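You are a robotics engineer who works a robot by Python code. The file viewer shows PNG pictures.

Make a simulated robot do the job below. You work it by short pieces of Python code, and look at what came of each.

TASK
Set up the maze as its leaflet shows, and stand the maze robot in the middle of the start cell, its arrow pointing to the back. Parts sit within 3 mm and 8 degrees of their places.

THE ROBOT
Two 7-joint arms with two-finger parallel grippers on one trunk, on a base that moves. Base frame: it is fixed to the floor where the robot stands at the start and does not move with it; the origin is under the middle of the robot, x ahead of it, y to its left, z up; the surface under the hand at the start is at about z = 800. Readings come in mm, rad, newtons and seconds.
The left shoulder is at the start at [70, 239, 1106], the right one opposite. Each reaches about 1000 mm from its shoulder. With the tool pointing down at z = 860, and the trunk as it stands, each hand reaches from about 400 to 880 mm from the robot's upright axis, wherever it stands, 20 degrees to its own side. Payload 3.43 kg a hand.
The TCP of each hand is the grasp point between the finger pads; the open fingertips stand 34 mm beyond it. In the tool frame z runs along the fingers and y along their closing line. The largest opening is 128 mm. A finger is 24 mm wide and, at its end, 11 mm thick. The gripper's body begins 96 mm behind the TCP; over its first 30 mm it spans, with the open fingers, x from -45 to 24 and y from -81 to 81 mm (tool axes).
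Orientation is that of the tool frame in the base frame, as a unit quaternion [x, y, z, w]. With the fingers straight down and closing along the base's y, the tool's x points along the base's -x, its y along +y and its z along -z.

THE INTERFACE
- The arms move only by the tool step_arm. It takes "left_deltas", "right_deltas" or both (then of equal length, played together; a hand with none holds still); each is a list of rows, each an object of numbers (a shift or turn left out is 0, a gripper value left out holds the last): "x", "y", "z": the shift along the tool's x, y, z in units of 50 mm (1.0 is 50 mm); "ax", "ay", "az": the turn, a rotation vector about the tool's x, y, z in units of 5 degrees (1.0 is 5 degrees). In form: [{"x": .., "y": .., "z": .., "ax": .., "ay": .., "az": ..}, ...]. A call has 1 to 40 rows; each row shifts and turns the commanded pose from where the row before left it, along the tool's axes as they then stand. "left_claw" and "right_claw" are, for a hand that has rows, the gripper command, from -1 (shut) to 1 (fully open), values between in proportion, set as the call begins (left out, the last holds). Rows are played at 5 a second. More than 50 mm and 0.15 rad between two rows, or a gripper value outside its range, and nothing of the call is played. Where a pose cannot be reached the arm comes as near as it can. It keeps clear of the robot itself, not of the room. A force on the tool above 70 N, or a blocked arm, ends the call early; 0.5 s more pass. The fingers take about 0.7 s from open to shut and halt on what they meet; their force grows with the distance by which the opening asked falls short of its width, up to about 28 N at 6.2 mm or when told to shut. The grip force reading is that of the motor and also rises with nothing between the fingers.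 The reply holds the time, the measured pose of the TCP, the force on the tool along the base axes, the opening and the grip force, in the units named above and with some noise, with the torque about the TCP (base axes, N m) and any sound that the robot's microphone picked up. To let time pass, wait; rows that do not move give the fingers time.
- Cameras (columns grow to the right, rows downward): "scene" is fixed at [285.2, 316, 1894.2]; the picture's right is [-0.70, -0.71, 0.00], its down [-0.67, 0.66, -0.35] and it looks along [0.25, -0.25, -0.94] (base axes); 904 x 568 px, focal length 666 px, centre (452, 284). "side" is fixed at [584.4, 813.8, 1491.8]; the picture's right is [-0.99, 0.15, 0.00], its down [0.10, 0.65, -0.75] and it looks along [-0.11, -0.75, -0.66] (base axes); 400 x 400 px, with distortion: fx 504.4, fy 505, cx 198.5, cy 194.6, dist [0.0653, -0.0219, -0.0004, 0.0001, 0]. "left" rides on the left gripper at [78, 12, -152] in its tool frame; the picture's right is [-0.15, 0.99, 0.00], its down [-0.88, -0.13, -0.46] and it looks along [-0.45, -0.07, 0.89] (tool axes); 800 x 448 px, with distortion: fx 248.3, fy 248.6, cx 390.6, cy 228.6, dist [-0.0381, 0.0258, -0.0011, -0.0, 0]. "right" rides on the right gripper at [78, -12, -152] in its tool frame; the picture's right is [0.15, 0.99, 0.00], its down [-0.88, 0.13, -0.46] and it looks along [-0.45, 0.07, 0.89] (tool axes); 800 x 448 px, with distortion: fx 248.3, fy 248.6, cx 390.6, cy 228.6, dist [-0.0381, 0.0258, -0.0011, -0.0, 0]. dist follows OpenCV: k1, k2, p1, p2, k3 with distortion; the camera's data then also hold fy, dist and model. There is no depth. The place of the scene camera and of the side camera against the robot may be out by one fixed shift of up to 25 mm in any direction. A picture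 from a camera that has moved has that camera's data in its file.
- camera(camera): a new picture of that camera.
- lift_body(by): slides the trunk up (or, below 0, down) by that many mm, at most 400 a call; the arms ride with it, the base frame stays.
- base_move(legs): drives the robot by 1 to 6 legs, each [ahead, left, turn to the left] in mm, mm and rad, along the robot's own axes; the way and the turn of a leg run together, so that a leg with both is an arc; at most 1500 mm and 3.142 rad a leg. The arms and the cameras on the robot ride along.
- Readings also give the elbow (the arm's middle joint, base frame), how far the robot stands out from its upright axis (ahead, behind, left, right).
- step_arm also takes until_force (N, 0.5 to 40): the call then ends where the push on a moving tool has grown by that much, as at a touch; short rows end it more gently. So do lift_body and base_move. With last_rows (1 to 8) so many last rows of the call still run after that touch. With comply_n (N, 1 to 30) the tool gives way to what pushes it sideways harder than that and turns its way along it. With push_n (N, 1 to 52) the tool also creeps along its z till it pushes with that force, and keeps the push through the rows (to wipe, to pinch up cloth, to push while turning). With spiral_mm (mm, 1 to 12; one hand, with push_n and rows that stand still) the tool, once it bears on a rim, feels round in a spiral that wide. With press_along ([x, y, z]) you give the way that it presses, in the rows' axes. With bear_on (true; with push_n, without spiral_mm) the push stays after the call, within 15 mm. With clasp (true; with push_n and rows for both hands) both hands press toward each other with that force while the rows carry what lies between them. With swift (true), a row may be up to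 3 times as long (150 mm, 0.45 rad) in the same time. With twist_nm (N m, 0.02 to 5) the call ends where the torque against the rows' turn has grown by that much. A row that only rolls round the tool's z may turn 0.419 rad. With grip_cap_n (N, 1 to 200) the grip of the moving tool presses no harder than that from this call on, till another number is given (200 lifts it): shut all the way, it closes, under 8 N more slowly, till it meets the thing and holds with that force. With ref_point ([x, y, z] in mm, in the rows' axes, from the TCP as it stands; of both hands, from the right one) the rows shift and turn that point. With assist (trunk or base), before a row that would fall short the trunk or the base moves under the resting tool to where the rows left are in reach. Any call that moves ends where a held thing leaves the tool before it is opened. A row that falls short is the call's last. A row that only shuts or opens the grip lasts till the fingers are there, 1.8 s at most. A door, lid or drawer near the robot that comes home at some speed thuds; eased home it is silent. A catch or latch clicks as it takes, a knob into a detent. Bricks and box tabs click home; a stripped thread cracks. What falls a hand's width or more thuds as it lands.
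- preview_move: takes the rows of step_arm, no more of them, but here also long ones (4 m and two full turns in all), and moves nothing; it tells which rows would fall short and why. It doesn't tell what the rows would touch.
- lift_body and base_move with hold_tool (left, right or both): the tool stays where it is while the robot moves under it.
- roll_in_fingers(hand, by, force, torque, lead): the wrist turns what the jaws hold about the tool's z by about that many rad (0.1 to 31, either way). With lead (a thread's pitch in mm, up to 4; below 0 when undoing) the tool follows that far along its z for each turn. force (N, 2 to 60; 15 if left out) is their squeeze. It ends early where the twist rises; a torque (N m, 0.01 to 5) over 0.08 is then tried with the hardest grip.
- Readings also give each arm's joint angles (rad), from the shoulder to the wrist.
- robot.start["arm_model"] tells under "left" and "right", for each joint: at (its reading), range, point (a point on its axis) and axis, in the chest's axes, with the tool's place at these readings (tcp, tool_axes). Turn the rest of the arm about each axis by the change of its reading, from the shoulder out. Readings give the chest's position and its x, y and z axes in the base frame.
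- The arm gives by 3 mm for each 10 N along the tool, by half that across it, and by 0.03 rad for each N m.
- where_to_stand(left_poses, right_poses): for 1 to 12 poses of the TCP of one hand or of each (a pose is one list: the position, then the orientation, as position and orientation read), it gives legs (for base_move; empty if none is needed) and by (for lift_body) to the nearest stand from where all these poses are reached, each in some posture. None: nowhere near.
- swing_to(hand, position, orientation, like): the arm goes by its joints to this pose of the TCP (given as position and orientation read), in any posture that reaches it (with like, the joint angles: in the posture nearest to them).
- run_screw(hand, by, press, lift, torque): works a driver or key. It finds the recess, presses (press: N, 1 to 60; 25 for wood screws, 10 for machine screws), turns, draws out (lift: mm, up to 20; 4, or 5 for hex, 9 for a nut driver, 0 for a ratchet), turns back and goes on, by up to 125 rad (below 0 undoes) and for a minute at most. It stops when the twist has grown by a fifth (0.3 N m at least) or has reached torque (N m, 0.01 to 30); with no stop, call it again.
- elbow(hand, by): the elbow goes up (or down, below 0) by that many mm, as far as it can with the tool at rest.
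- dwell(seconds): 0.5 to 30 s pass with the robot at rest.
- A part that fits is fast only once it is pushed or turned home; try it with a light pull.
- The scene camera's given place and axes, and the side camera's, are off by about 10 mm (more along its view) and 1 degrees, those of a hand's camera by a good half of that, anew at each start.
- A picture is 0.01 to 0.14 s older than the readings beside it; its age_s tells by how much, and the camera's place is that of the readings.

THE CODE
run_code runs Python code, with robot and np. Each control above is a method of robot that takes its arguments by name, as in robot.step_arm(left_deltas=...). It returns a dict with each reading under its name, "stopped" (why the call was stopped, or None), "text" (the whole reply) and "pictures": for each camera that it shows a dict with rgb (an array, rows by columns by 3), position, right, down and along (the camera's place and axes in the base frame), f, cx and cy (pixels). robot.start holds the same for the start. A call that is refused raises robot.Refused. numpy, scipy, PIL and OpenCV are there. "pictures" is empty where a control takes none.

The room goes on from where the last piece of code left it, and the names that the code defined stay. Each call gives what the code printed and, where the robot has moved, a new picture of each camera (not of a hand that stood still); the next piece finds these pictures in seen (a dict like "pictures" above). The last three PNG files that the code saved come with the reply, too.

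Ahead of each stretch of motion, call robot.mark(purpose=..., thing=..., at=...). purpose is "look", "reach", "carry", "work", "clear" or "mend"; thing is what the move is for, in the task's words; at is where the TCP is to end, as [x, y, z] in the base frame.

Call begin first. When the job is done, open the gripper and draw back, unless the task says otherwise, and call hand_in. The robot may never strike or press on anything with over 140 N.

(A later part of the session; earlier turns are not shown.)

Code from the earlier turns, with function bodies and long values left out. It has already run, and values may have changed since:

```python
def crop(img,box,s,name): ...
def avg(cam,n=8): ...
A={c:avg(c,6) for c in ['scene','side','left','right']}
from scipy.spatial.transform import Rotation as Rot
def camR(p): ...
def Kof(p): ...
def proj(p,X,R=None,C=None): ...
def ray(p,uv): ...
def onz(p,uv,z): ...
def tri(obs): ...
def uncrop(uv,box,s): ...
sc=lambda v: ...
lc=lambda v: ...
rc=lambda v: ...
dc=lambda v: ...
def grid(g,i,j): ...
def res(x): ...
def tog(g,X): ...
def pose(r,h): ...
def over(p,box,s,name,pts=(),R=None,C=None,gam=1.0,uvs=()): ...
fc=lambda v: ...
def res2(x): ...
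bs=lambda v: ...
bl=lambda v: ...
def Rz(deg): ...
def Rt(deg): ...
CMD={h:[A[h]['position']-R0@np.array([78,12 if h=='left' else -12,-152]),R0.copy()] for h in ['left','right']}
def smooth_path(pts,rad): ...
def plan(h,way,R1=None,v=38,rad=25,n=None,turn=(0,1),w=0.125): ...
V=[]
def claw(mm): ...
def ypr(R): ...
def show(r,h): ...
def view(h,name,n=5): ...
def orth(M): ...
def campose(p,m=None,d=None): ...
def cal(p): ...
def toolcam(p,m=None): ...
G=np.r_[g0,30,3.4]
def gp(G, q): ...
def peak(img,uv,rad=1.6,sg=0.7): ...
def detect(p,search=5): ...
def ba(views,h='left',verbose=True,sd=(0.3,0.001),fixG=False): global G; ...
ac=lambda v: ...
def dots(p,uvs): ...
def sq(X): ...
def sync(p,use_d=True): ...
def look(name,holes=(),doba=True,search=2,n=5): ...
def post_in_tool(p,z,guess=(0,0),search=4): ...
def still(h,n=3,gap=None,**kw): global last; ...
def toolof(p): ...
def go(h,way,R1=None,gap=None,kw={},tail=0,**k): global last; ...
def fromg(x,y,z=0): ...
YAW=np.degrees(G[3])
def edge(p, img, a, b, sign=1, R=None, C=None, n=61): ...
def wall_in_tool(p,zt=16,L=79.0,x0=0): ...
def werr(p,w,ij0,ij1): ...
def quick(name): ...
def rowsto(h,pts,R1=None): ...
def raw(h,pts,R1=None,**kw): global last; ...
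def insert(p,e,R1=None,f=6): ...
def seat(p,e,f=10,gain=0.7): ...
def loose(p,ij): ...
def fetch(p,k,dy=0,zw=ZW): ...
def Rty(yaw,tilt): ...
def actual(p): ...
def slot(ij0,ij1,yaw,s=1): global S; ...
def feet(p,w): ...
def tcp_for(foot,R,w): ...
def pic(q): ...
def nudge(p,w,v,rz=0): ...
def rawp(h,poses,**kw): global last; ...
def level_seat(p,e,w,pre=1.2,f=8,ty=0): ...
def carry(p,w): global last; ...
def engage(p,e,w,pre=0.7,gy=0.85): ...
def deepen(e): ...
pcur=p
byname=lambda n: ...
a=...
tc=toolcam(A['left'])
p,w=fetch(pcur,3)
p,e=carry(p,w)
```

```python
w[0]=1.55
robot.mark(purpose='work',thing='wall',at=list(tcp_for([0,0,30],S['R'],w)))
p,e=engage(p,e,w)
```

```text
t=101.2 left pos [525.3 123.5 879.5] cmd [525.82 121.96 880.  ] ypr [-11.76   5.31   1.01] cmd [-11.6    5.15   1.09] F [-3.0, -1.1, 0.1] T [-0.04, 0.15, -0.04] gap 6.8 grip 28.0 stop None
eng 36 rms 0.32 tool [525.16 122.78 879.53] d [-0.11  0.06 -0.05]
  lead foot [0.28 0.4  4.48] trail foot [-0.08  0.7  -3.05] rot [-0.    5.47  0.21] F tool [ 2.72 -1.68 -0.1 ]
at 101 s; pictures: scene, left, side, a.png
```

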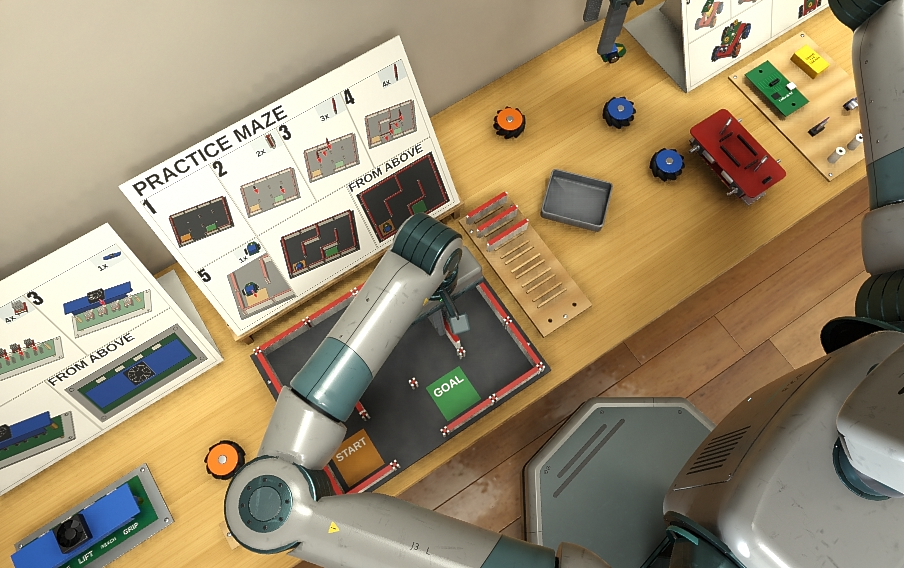

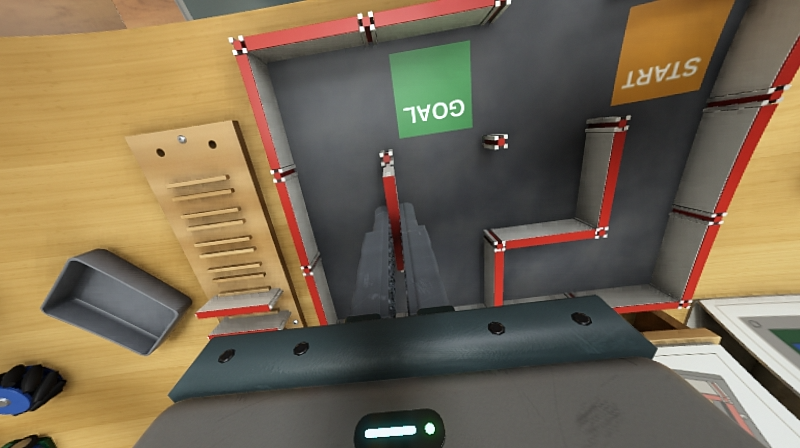

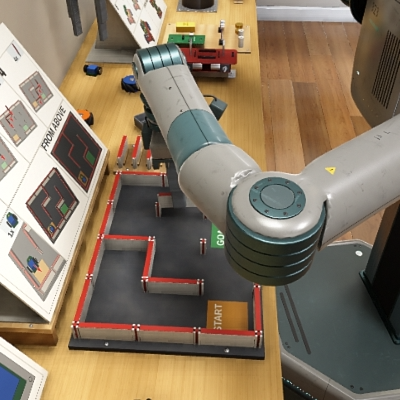

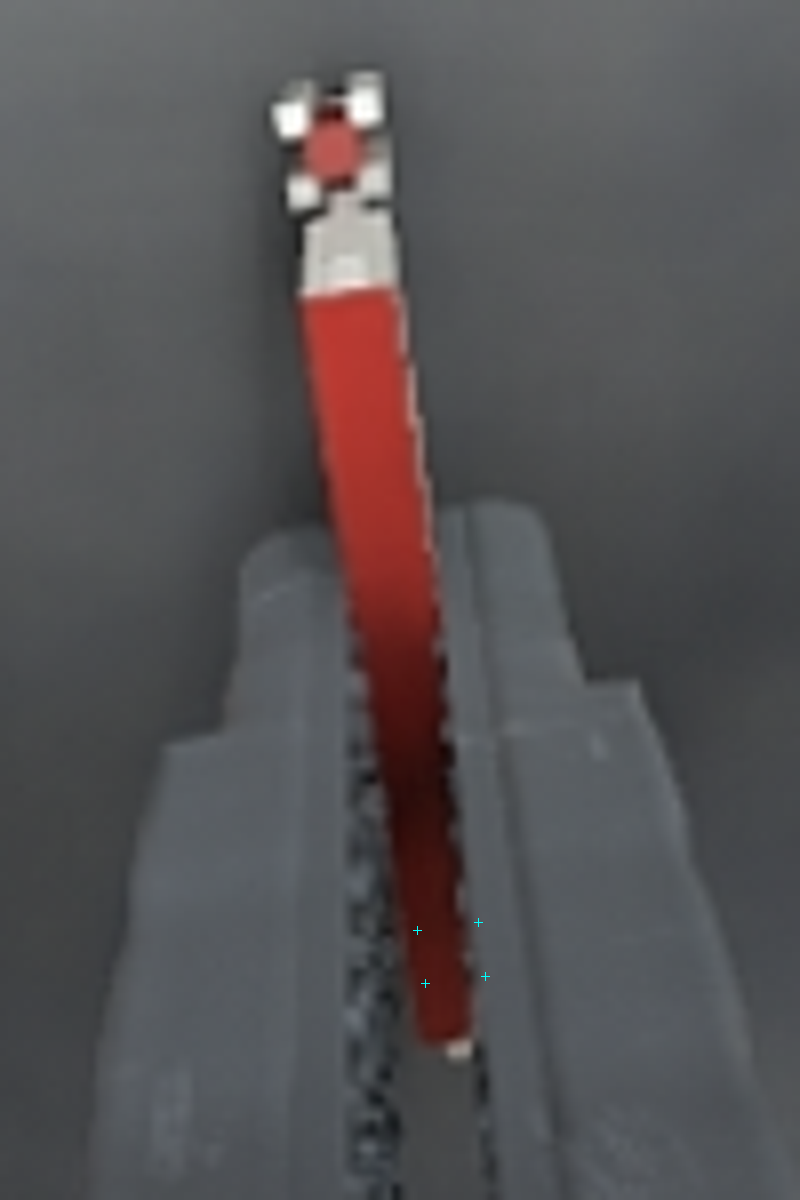

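```python
p,e=level_seat(p,deepen(e),w,pre=1.0)
```

```text
t=104.5 left pos [519.7 122.5 850.6] cmd [520.01 123.15 847.09] ypr [-11.25  -0.09  -0.24] cmd [-11.52   0.    -0.  ] F [-0.4, 0.4, -0.1] T [0.01, -0.01, -0.03] gap 6.8 grip 27.7 stop stopped in row 13 (left hand): the force on the tool changed by as much as was asked; the commanded pose now lies on the row's line, as far along as the tool got
seat 28 rms 0.36 tool [520.21 122.71 851.56] d [0.24 0.52 0.73]
wall in tool: ends at zt 41.09 -37.88; for L: x 1.57 z 14.17; y near -4.13 3.88 far -4.18
  lead foot [ 0.78 -0.53 29.01] trail foot [ 0.78 -0.79 29.06] rot [ 0.17 -0.03 -0.19] F tool [0.47 0.31 0.1 ]
at 104 s; pictures: scene, left, side, a.png
```

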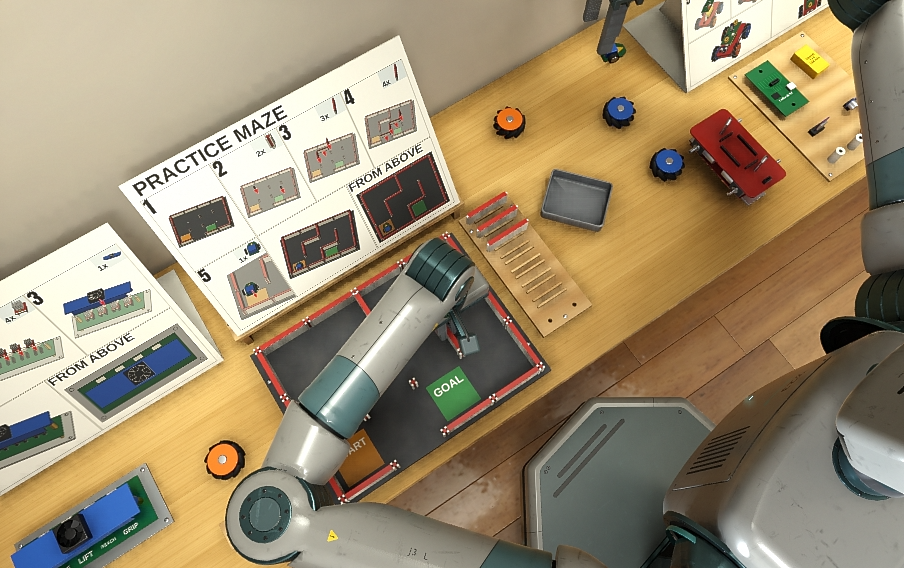

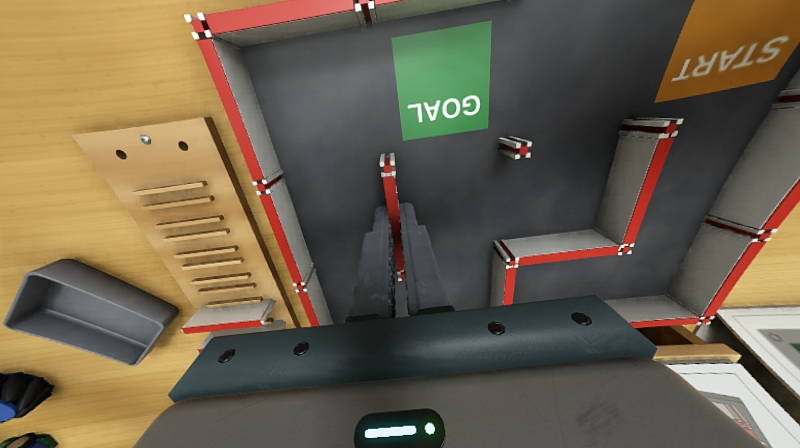

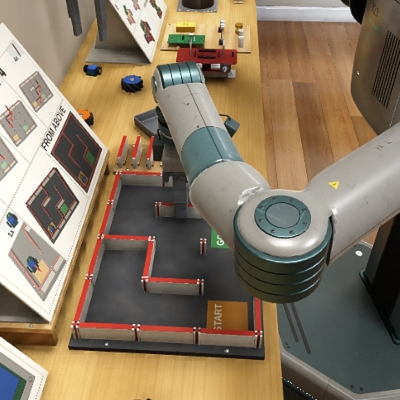

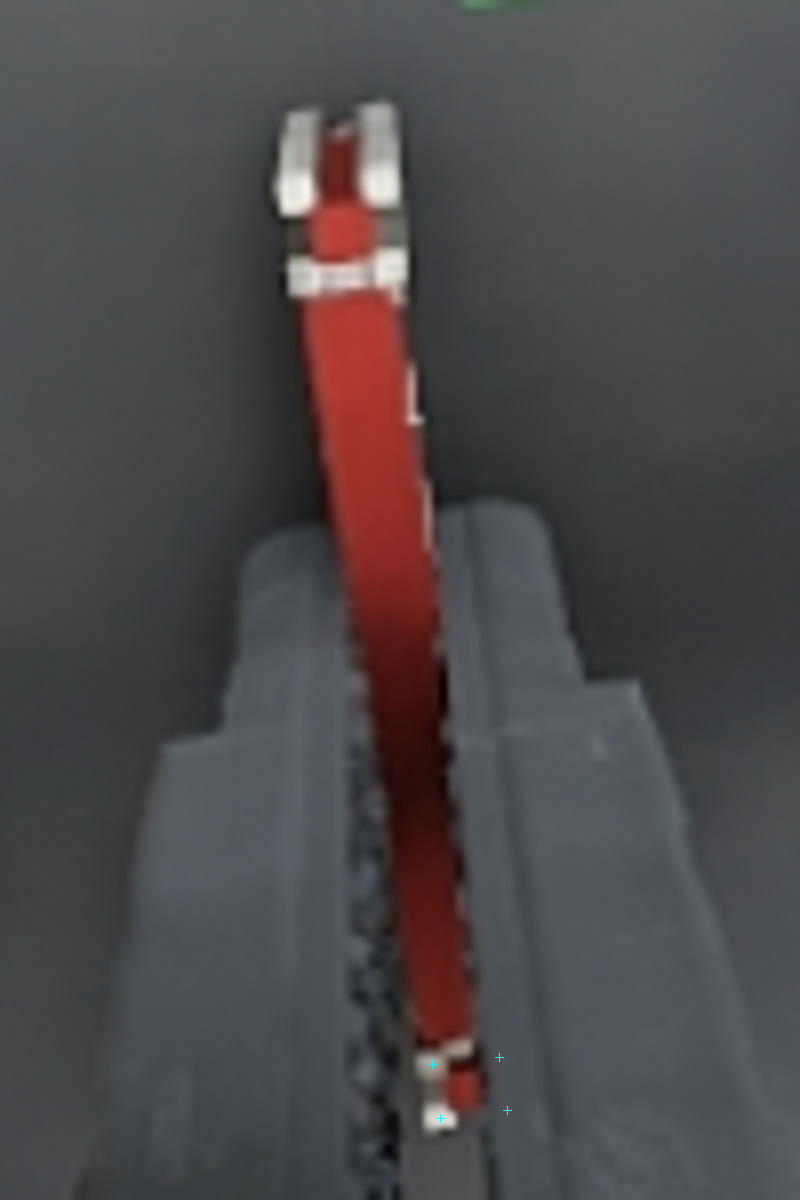

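```python
loose(p,(3,1))
p,w=fetch(p,4); w[1]=-0.18
slot((2,1),(3,1),YAW+90,s=-1); p,e=carry(p,w); loose(p,(3,1))
```

```text
post (3, 1) off [-0.08 -0.03  0.  ] turn 0.8 a 3.47
t=105.0 left pos [520.8 122.9 851.5] cmd [520.21 122.71 851.6 ] ypr [-11.25   0.02  -0.23] cmd [-11.33  -0.    -0.17] F [-0.1, 0.3, -0.5] T [0.0, 0.02, -0.02] gap 20.0 grip 0.0 stop None
t=109.2 left pos [562.6 -69.1 879.6] cmd [563.49 -68.89 879.5 ] ypr [78.55 -0.06 -0.25] cmd [78.48  0.   -0.  ] F [0.5, -0.5, 0.1] T [0.01, 0.01, 0.01] gap 20.0 grip 0.1 stop None
overW4 8 rms 0.11 tool [563.15 -69.18 879.56] d [ 0.44 -0.27 -0.63]
off [-0.28 -0.36 42.38]
t=110.6 left pos [562.8 -67.2 851.5] cmd [563.44 -68.93 851.5 ] ypr [78.55 -0.07 -0.09] cmd [78.48  0.   -0.  ] F [0.8, -0.2, -0.1] T [0.03, -0.02, 0.0] gap 20.0 grip 0.1 stop None
t=111.5 left pos [563.1 -67.5 851.3] cmd [563.44 -68.93 851.5 ] ypr [78.55  0.09 -0.07] cmd [78.48  0.   -0.  ] F [-0.1, -0.1, 0.0] T [-0.01, -0.01, -0.03] gap 7.1 grip 28.1 stop None
wall in tool: ends at zt 41.14 -37.84; for L: x 1.63 z 14.52; y near -4.11 3.84 far -4.30
t=115.0 left pos [485.7 175.3 880.5] cmd [484.34 176.32 881.33] ypr [78.67  1.02 -4.54] cmd [78.53  1.   -4.9 ] F [-0.5, -0.2, 0.6] T [-0.02, -0.03, -0.01] gap 7.1 grip 28.2 stop None
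over 32 rms 0.31 tool [487.12 175.03 881.01] d [ 1.1  -0.45  0.07]
wall in tool: ends at zt 41.12 -37.85; for L: x 1.60 z 14.58; y near -4.14 3.86 far -4.13
  lead foot [ 5.97 -2.83  2.95] trail foot [ 5.7  -2.94 -3.53] rot [-0.14  4.71 -0.07] F tool [ 0.3   0.45 -0.6 ]
post (3, 1) not seen
at 115 s; pictures: scene, left, side, b.png, a.png
```

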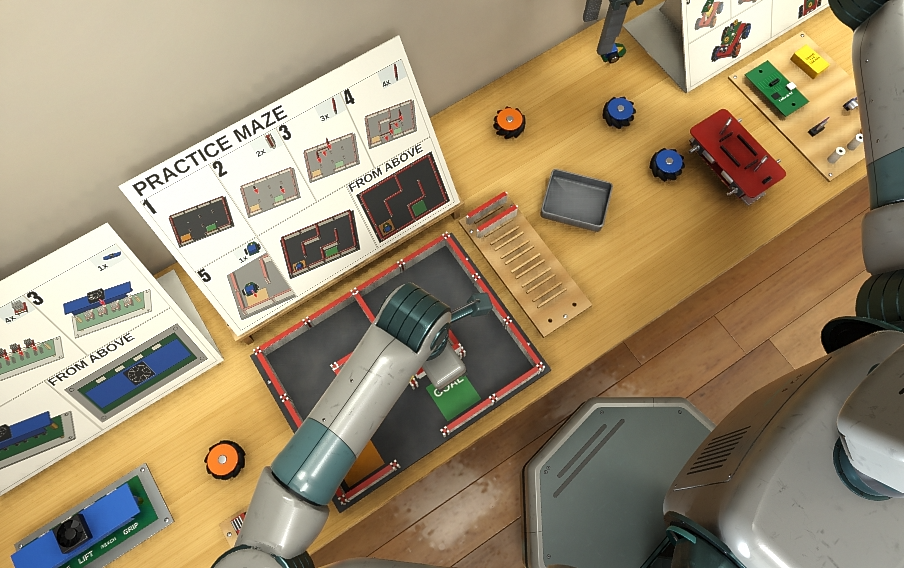

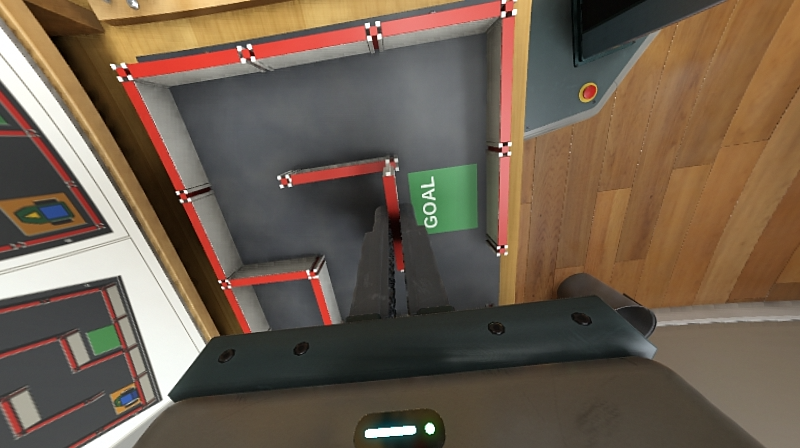

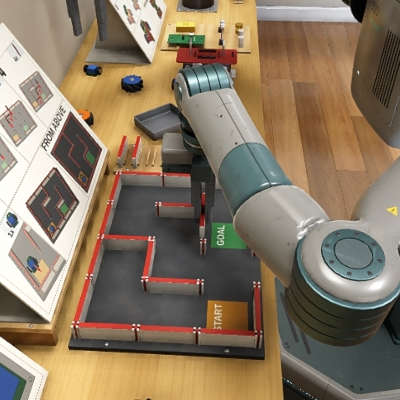

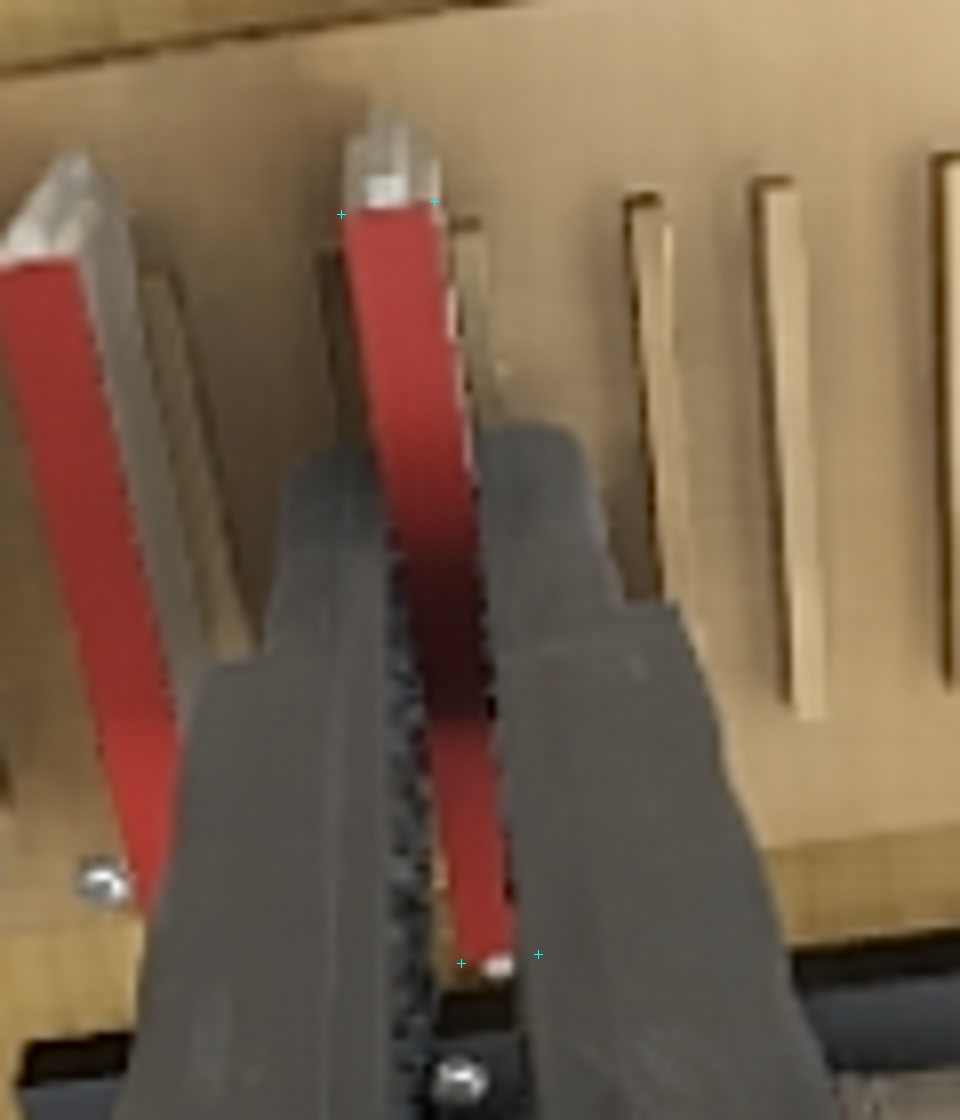

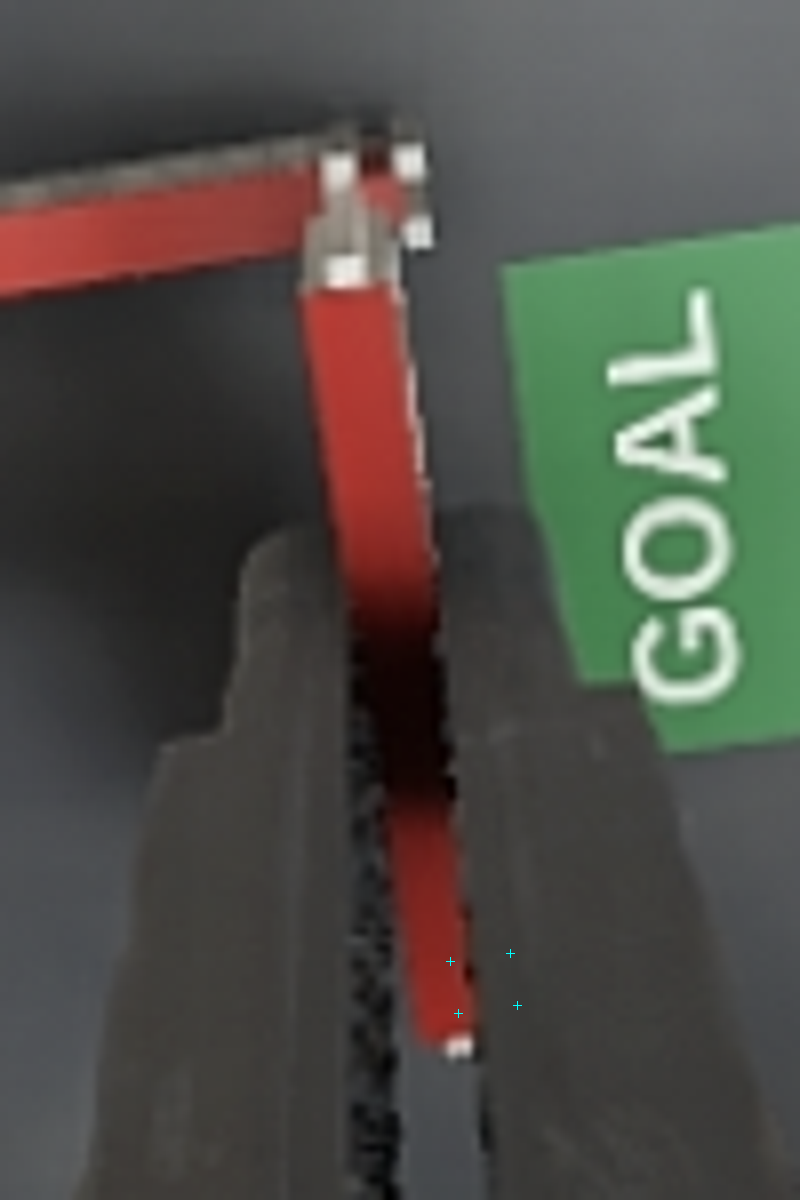

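```python
robot.mark(purpose='work',thing='wall',at=list(tcp_for([0,0,30],S['R'],w)))
p,e=nudge(p,w,(-2.0,2.4,0))
if abs(e[0][1])<1.3: p,e=engage(p,e,w)
```

```text
t=115.8 left pos [484.9 177.4 881.2] cmd [485.17 177.47 881.01] ypr [78.5   0.96 -4.63] cmd [78.6   1.07 -4.59] F [0.5, 1.0, 0.4] T [-0.03, -0.01, 0.0] gap 7.1 grip 27.8 stop None
nudge 28 rms 0.28 tool [485.02 177.44 881.32] d [ 0.1  -0.68 -0.1 ]
  lead foot [ 4.12 -0.43  2.7 ] trail foot [ 3.84 -0.44 -3.94] rot [-0.01  4.82 -0.01] F tool [-1.08 -0.29 -0.4 ]
t=116.8 left pos [484.8 180.  882.4] cmd [485.62 182.24 881.32] ypr [78.51  1.04 -4.7 ] cmd [78.53  0.97 -4.73] F [0.2, -2.5, -0.3] T [-0.18, 0.03, 0.0] gap 7.1 grip 28.1 stop None
eng 28 rms 0.21 tool [484.32 179.63 881.95] d [-0.02 -0.37 -0.52]
  lead foot [2.17 0.78 2.11] trail foot [ 1.88  0.77 -4.61] rot [-0.12  4.88  0.  ] F tool [ 2.41 -0.7   0.3 ]
at 117 s; pictures: scene, left, side, a.png
```

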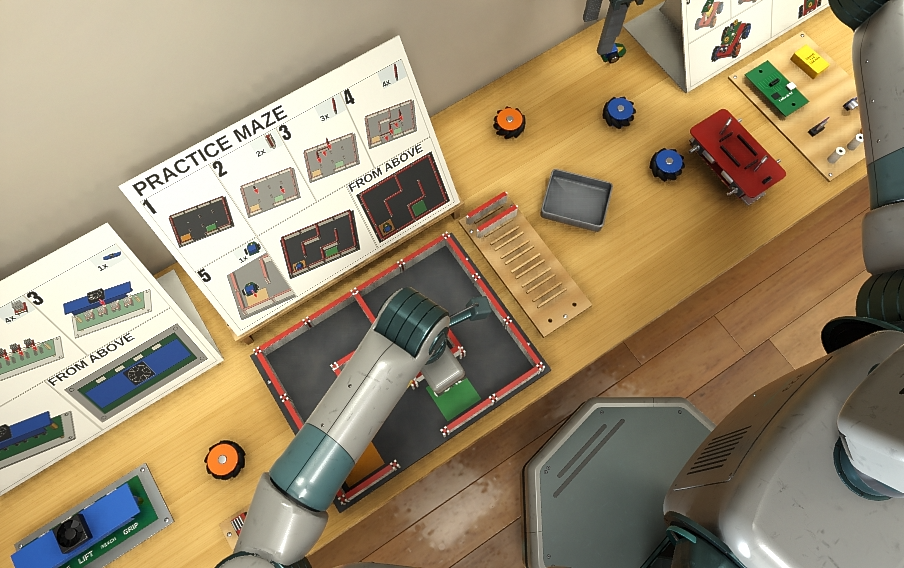

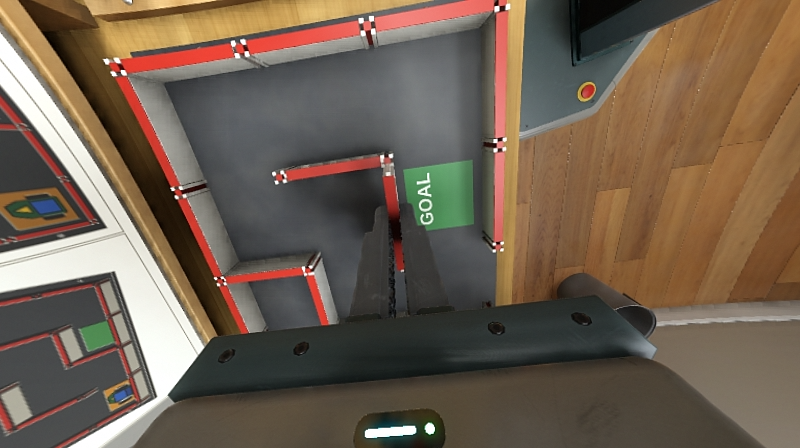

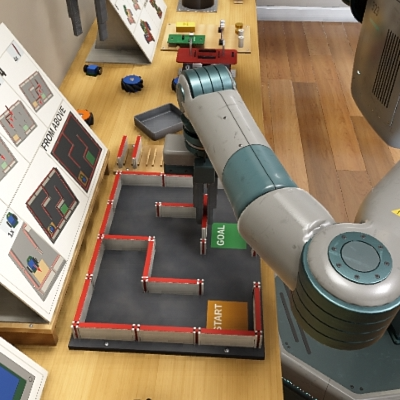

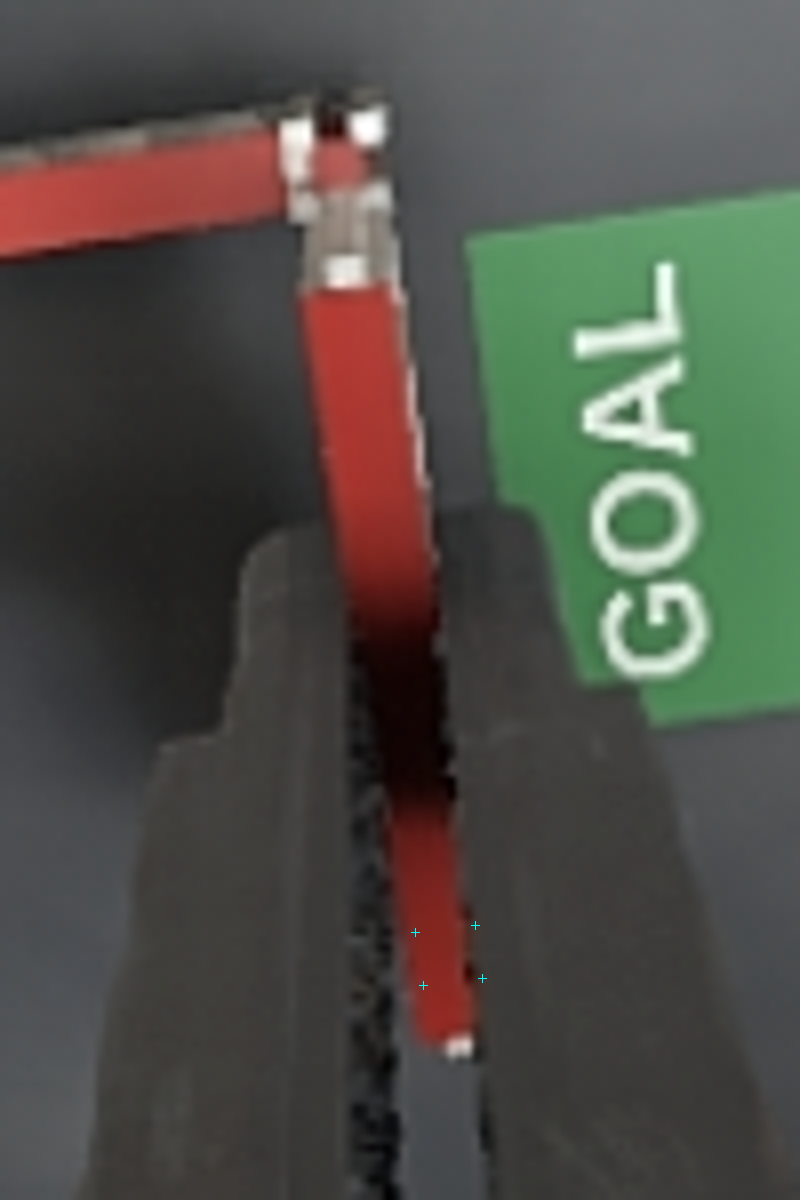

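```python
p,e=nudge(p,w,(0,-1.5,0.6))
```

```text
t=117.6 left pos [484.8 181.  880.6] cmd [485.79 179.33 881.35] ypr [78.67  1.11 -4.61] cmd [78.53  1.09 -4.76] F [0.2, -0.6, -0.6] T [-0.02, 0.02, -0.02] gap 7.1 grip 27.6 stop None
nudge 24 rms 0.12 tool [485.11 180.83 881.51] d [ 0.4  -0.7   0.79]
  lead foot [0.72 0.27 2.48] trail foot [ 0.45  0.2  -4.07] rot [-0.11  4.75 -0.05] F tool [ 0.55 -0.32  0.6 ]
at 118 s; pictures: scene, side, a.png
```

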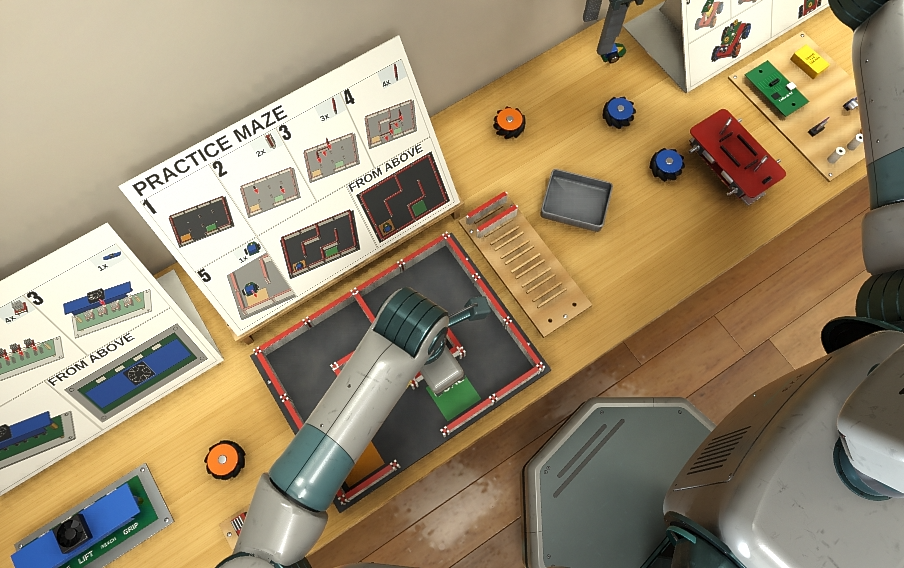

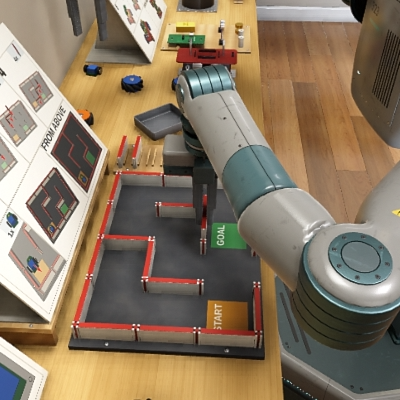

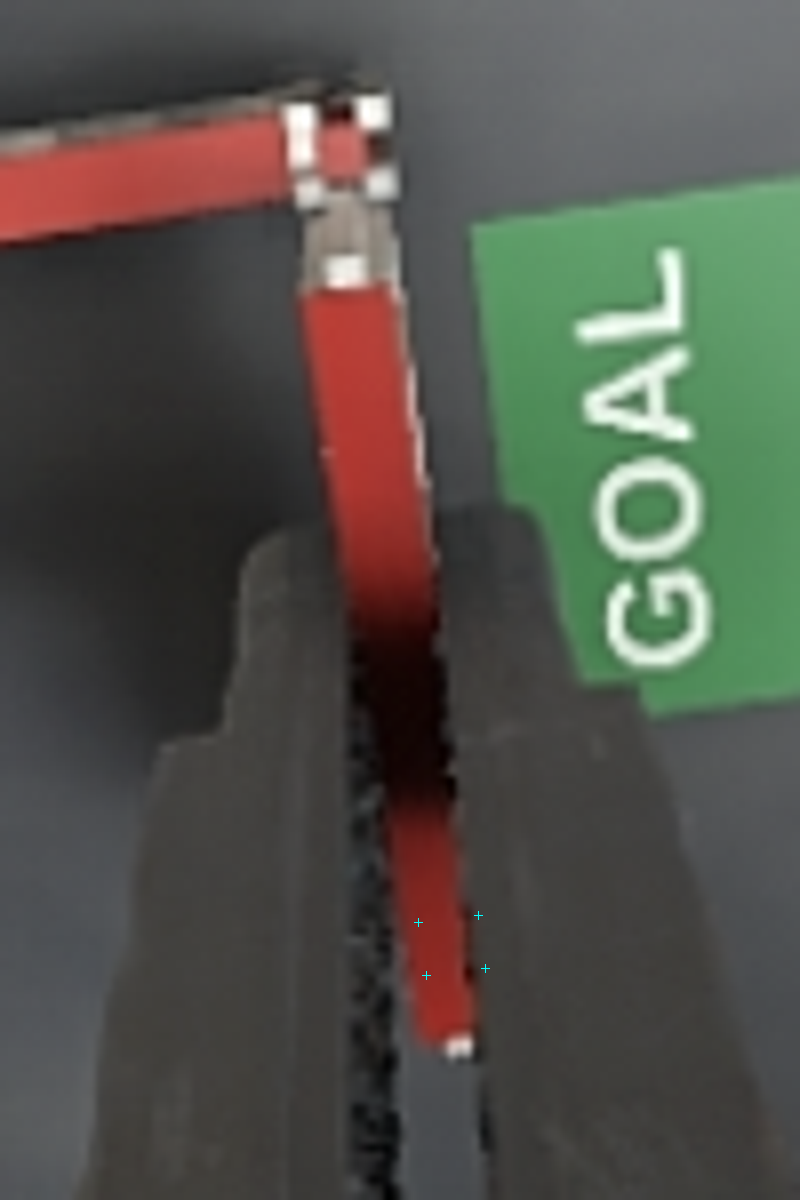

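```python
p,e=level_seat(p,deepen(e),w,pre=2.4)
```

```text
t=120.8 left pos [484.  177.7 852. ] cmd [484.51 177.29 847.5 ] ypr [78.39 -0.16 -0.02] cmd [78.48  0.   -0.  ] F [0.8, -0.3, 0.6] T [-0.01, 0.0, 0.04] gap 7.1 grip 27.9 stop stopped in row 13 (left hand): the force on the tool changed by as much as was asked; the commanded pose now lies on the row's line, as far along as the tool got
seat 28 rms 0.40 tool [484.6  177.88 851.15] d [ 0.31 -0.06 -0.44]
wall in tool: ends at zt 41.15 -37.84; for L: x 1.64 z 14.54; y near -4.20 3.87 far -4.20
  lead foot [-0.16 -0.05 29.75] trail foot [-0.16  0.03 29.96] rot [ 0.1  -0.15  0.06] F tool [ 0.13 -0.84 -0.6 ]
at 121 s; pictures: scene, left, side, a.png
```

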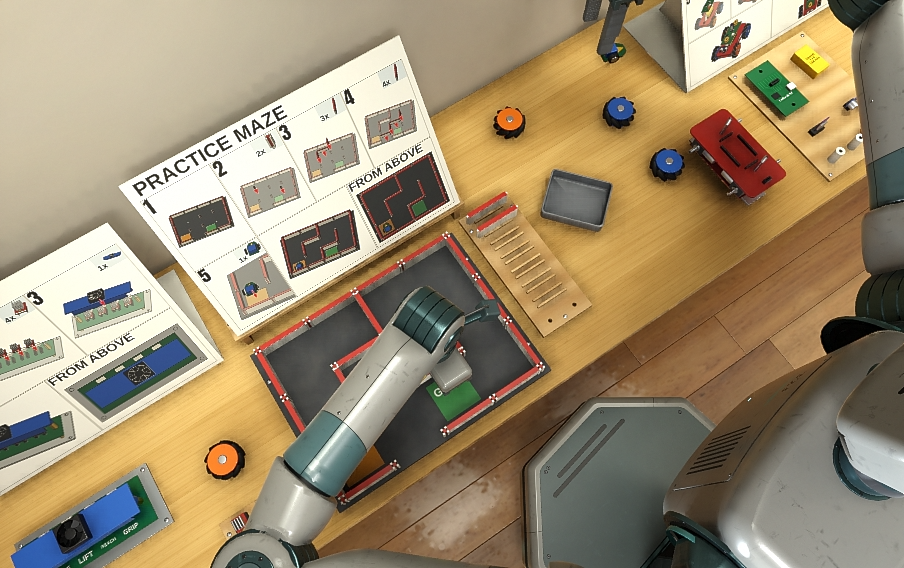

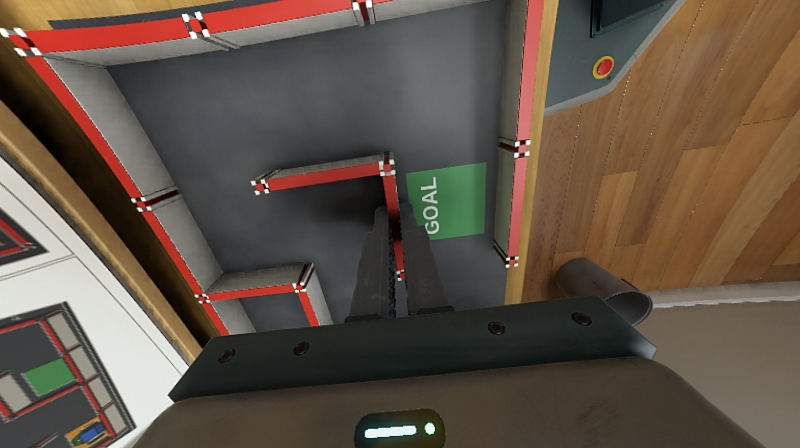

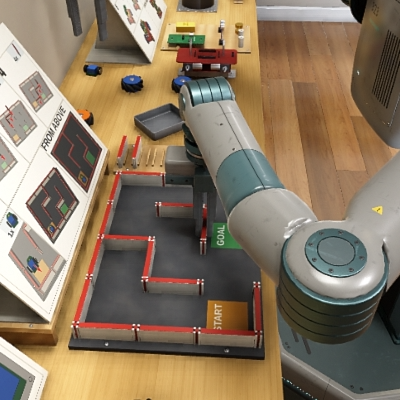

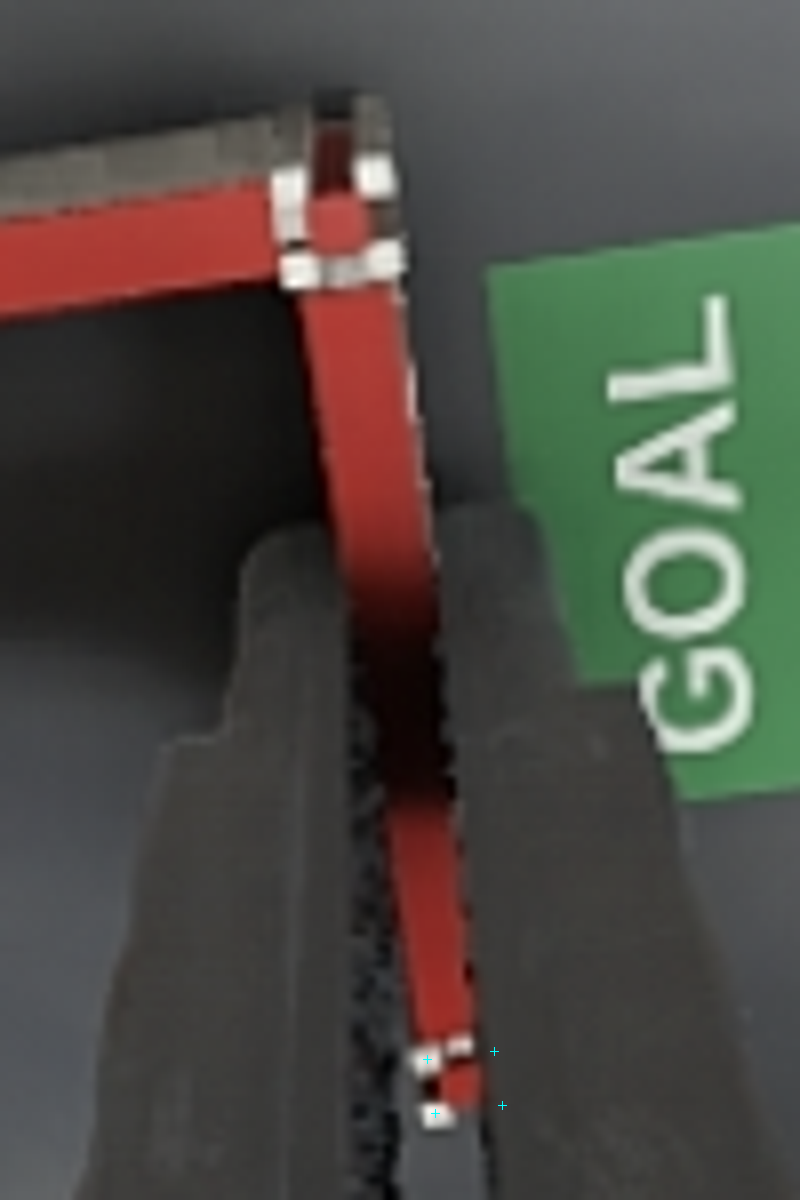

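```python
p,w=fetch(p,5); w[1]=-0.18
slot((2,0),(2,1),YAW,s=1); p,e=carry(p,w)
```

```text
t=121.8 left pos [484.4 177.2 851.6] cmd [484.6  177.88 850.91] ypr [78.39 -0.09  0.07] cmd [78.42 -0.12  0.13] F [0.3, 0.6, 0.0] T [0.03, -0.01, -0.02] gap 20.1 grip 0.0 stop None
t=125.6 left pos [593.6 -73.3 879.7] cmd [593.72 -75.05 879.5 ] ypr [78.39 -0.23 -0.11] cmd [78.48  0.   -0.  ] F [0.4, -0.8, -0.1] T [-0.03, -0.01, 0.05] gap 20.1 grip 0.0 stop None
overW5 12 rms 0.12 tool [593.79 -73.67 880.18] d [-0.03 -0.   -0.01]
off [-0.21  1.37 42.99]
t=126.8 left pos [592.3 -73.5 853. ] cmd [593.73 -74.84 851.5 ] ypr [78.39 -0.23 -0.11] cmd [78.48  0.   -0.  ] F [-0.3, -0.9, 0.0] T [0.04, 0.01, -0.04] gap 20.1 grip 0.1 stop None
t=127.9 left pos [592.8 -73.8 852.8] cmd [593.73 -74.84 851.5 ] ypr [78.39 -0.16 -0.02] cmd [78.48  0.   -0.  ] F [0.9, -0.5, 0.0] T [-0.02, -0.04, -0.02] gap 7.1 grip 27.5 stop None
wall in tool: ends at zt 39.76 -39.67; for L: x 0.51 z 15.15; y near -4.18 3.84 far -4.27
t=132.6 left pos [450.2 228.  879.2] cmd [451.43 228.97 882.15] ypr [-11.53  -4.51  -1.03] cmd [-11.56  -4.9   -1.  ] F [-0.5, 0.0, -0.5] T [0.0, 0.01, 0.01] gap 7.1 grip 28.3 stop None
over 32 rms 0.20 tool [449.86 227.89 879.65] d [-0.26  0.06 -0.01]
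wall in tool: ends at zt 39.86 -39.02; for L: x 0.29 z 15.41; y near -4.17 3.93 far -4.13
  lead foot [-3.85 -1.37  5.05] trail foot [-3.6  -1.34 -1.3 ] rot [-0.01 -4.61 -0.02] F tool [ 0.49 -0.1   0.5 ]
at 133 s; pictures: scene, left, side, b.png, a.png
```

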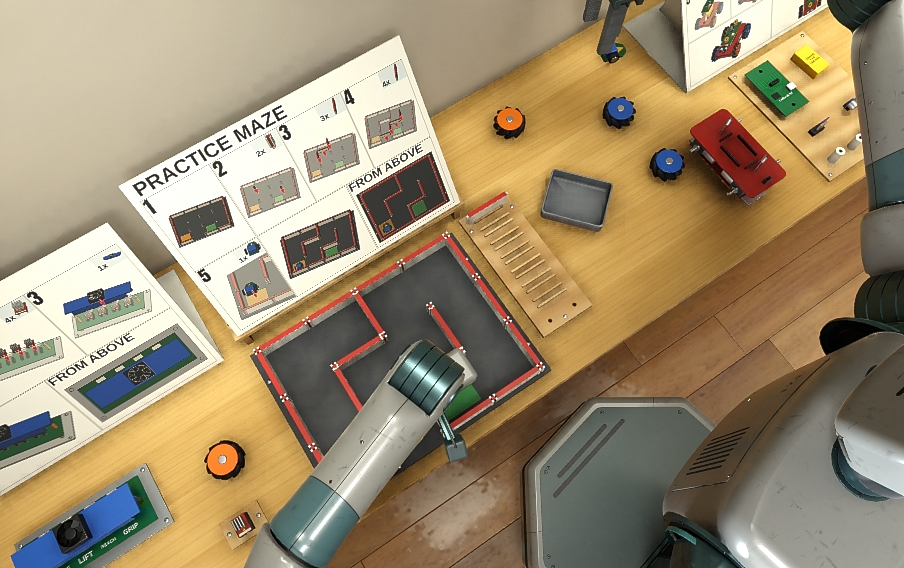

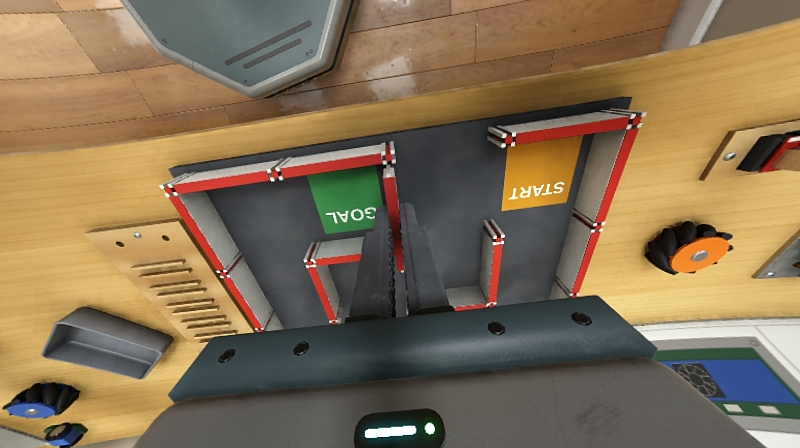

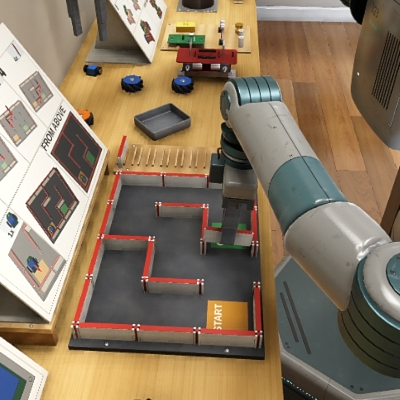

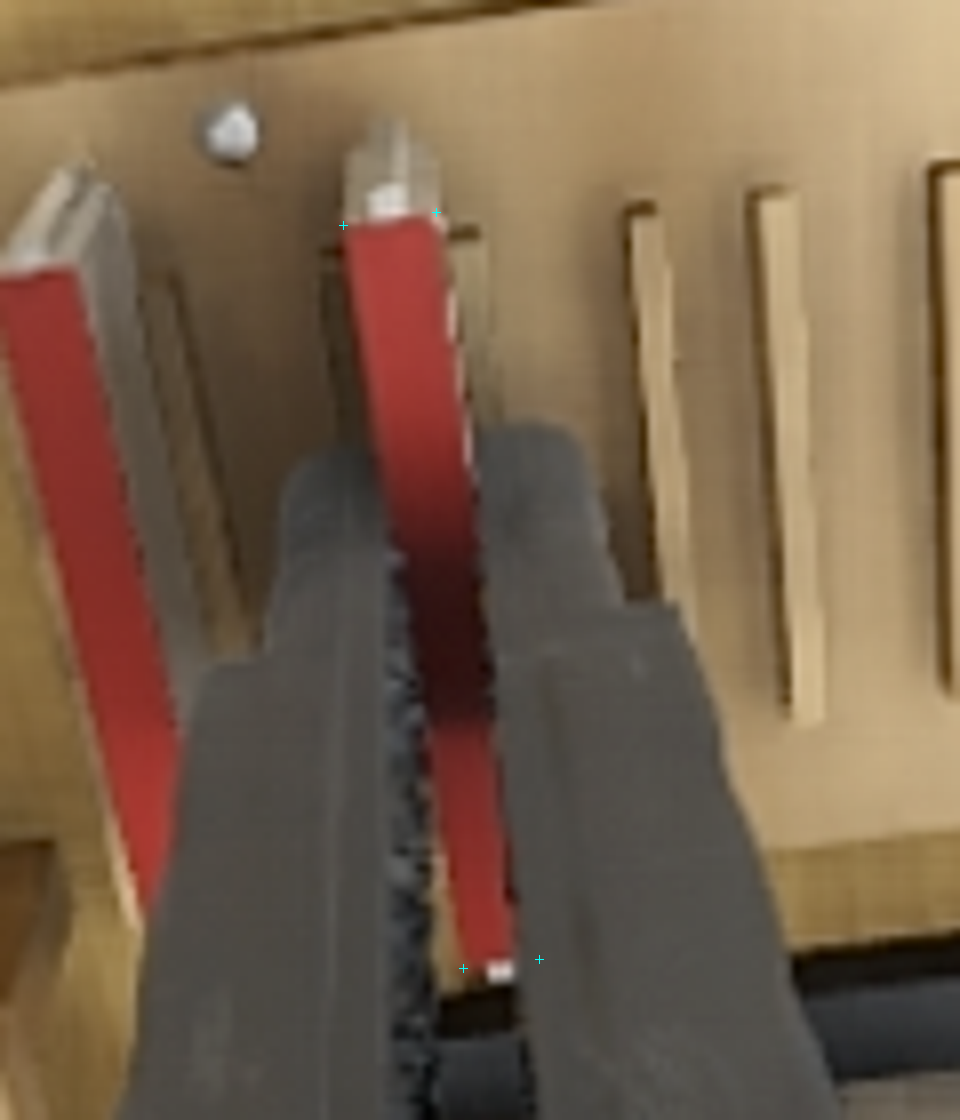

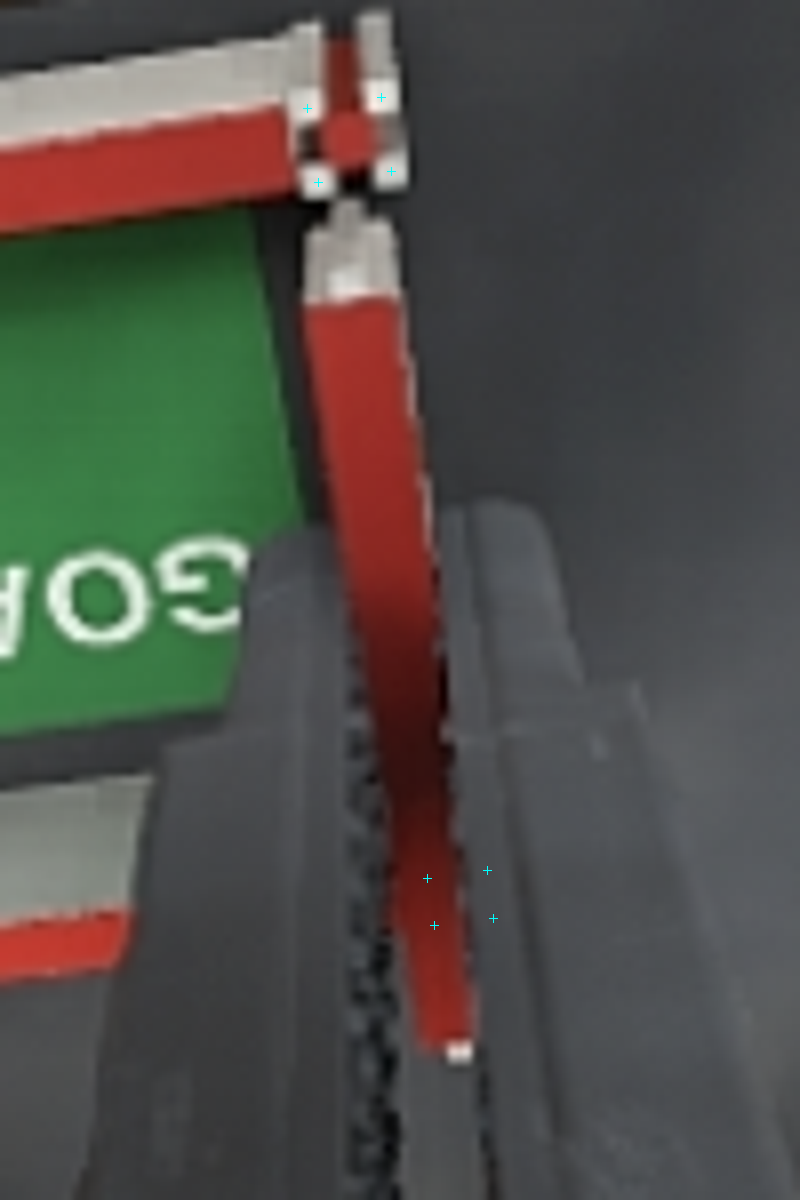

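```python
def engage(p,e,w,pre=0.7,gy=0.8):
    sync(p); c,Rc=CMD['left']; s=S['s']; l=e[0]; dx=s*pre-l[0]; dy=-l[1]*gy; z=np.clip(l[2],2.6,3.7)-l[2]; rv=Rot.from_matrix(S['R'].T@Rc).as_rotvec(); poses=[]
    for a,b in [(0.1,0.7),(0.28,1),(0.65,1),(1,1),(1,1)]:
        R=S['R']@Rot.from_rotvec(rv*[1,1,1-0.7*b]).as_matrix(); poses.append((tcp_for(l+[dx*a,dy*b,z*b],R,w),R))
    rawp('left',poses); q=quick('eng'); e=feet(q,w); pic(q); return q,e
w=np.array([0.38,-0.15,15.3]); e=feet(p,w)
robot.mark(purpose='work',thing='wall',at=list(tcp_for([0,0,30],S['R'],w)))
p,e=engage(p,e,w)
```

```text
lead foot [-3.99 -1.34  5.19] trail foot [-3.74 -1.31 -1.16] rot [-0.01 -4.61 -0.02] F tool [ 0.49 -0.1   0.5 ]
t=134.3 left pos [447.3 228.8 882.5] cmd [445.48 229.87 881.14] ypr [-11.53  -4.51  -1.03] cmd [-11.55  -4.52  -0.92] F [-0.3, 0.8, 0.3] T [0.07, 0.0, -0.02] gap 7.1 grip 27.9 stop None
eng 28 rms 0.15 tool [446.64 229.59 882.47] d [-0.23  0.94 -0.07]
  lead foot [-0.47 -0.36  2.35] trail foot [-0.22 -0.3  -3.95] rot [ 0.03 -4.58 -0.04] F tool [ 0.45  0.72 -0.3 ]
at 134 s; pictures: scene, left, side, a.png
```

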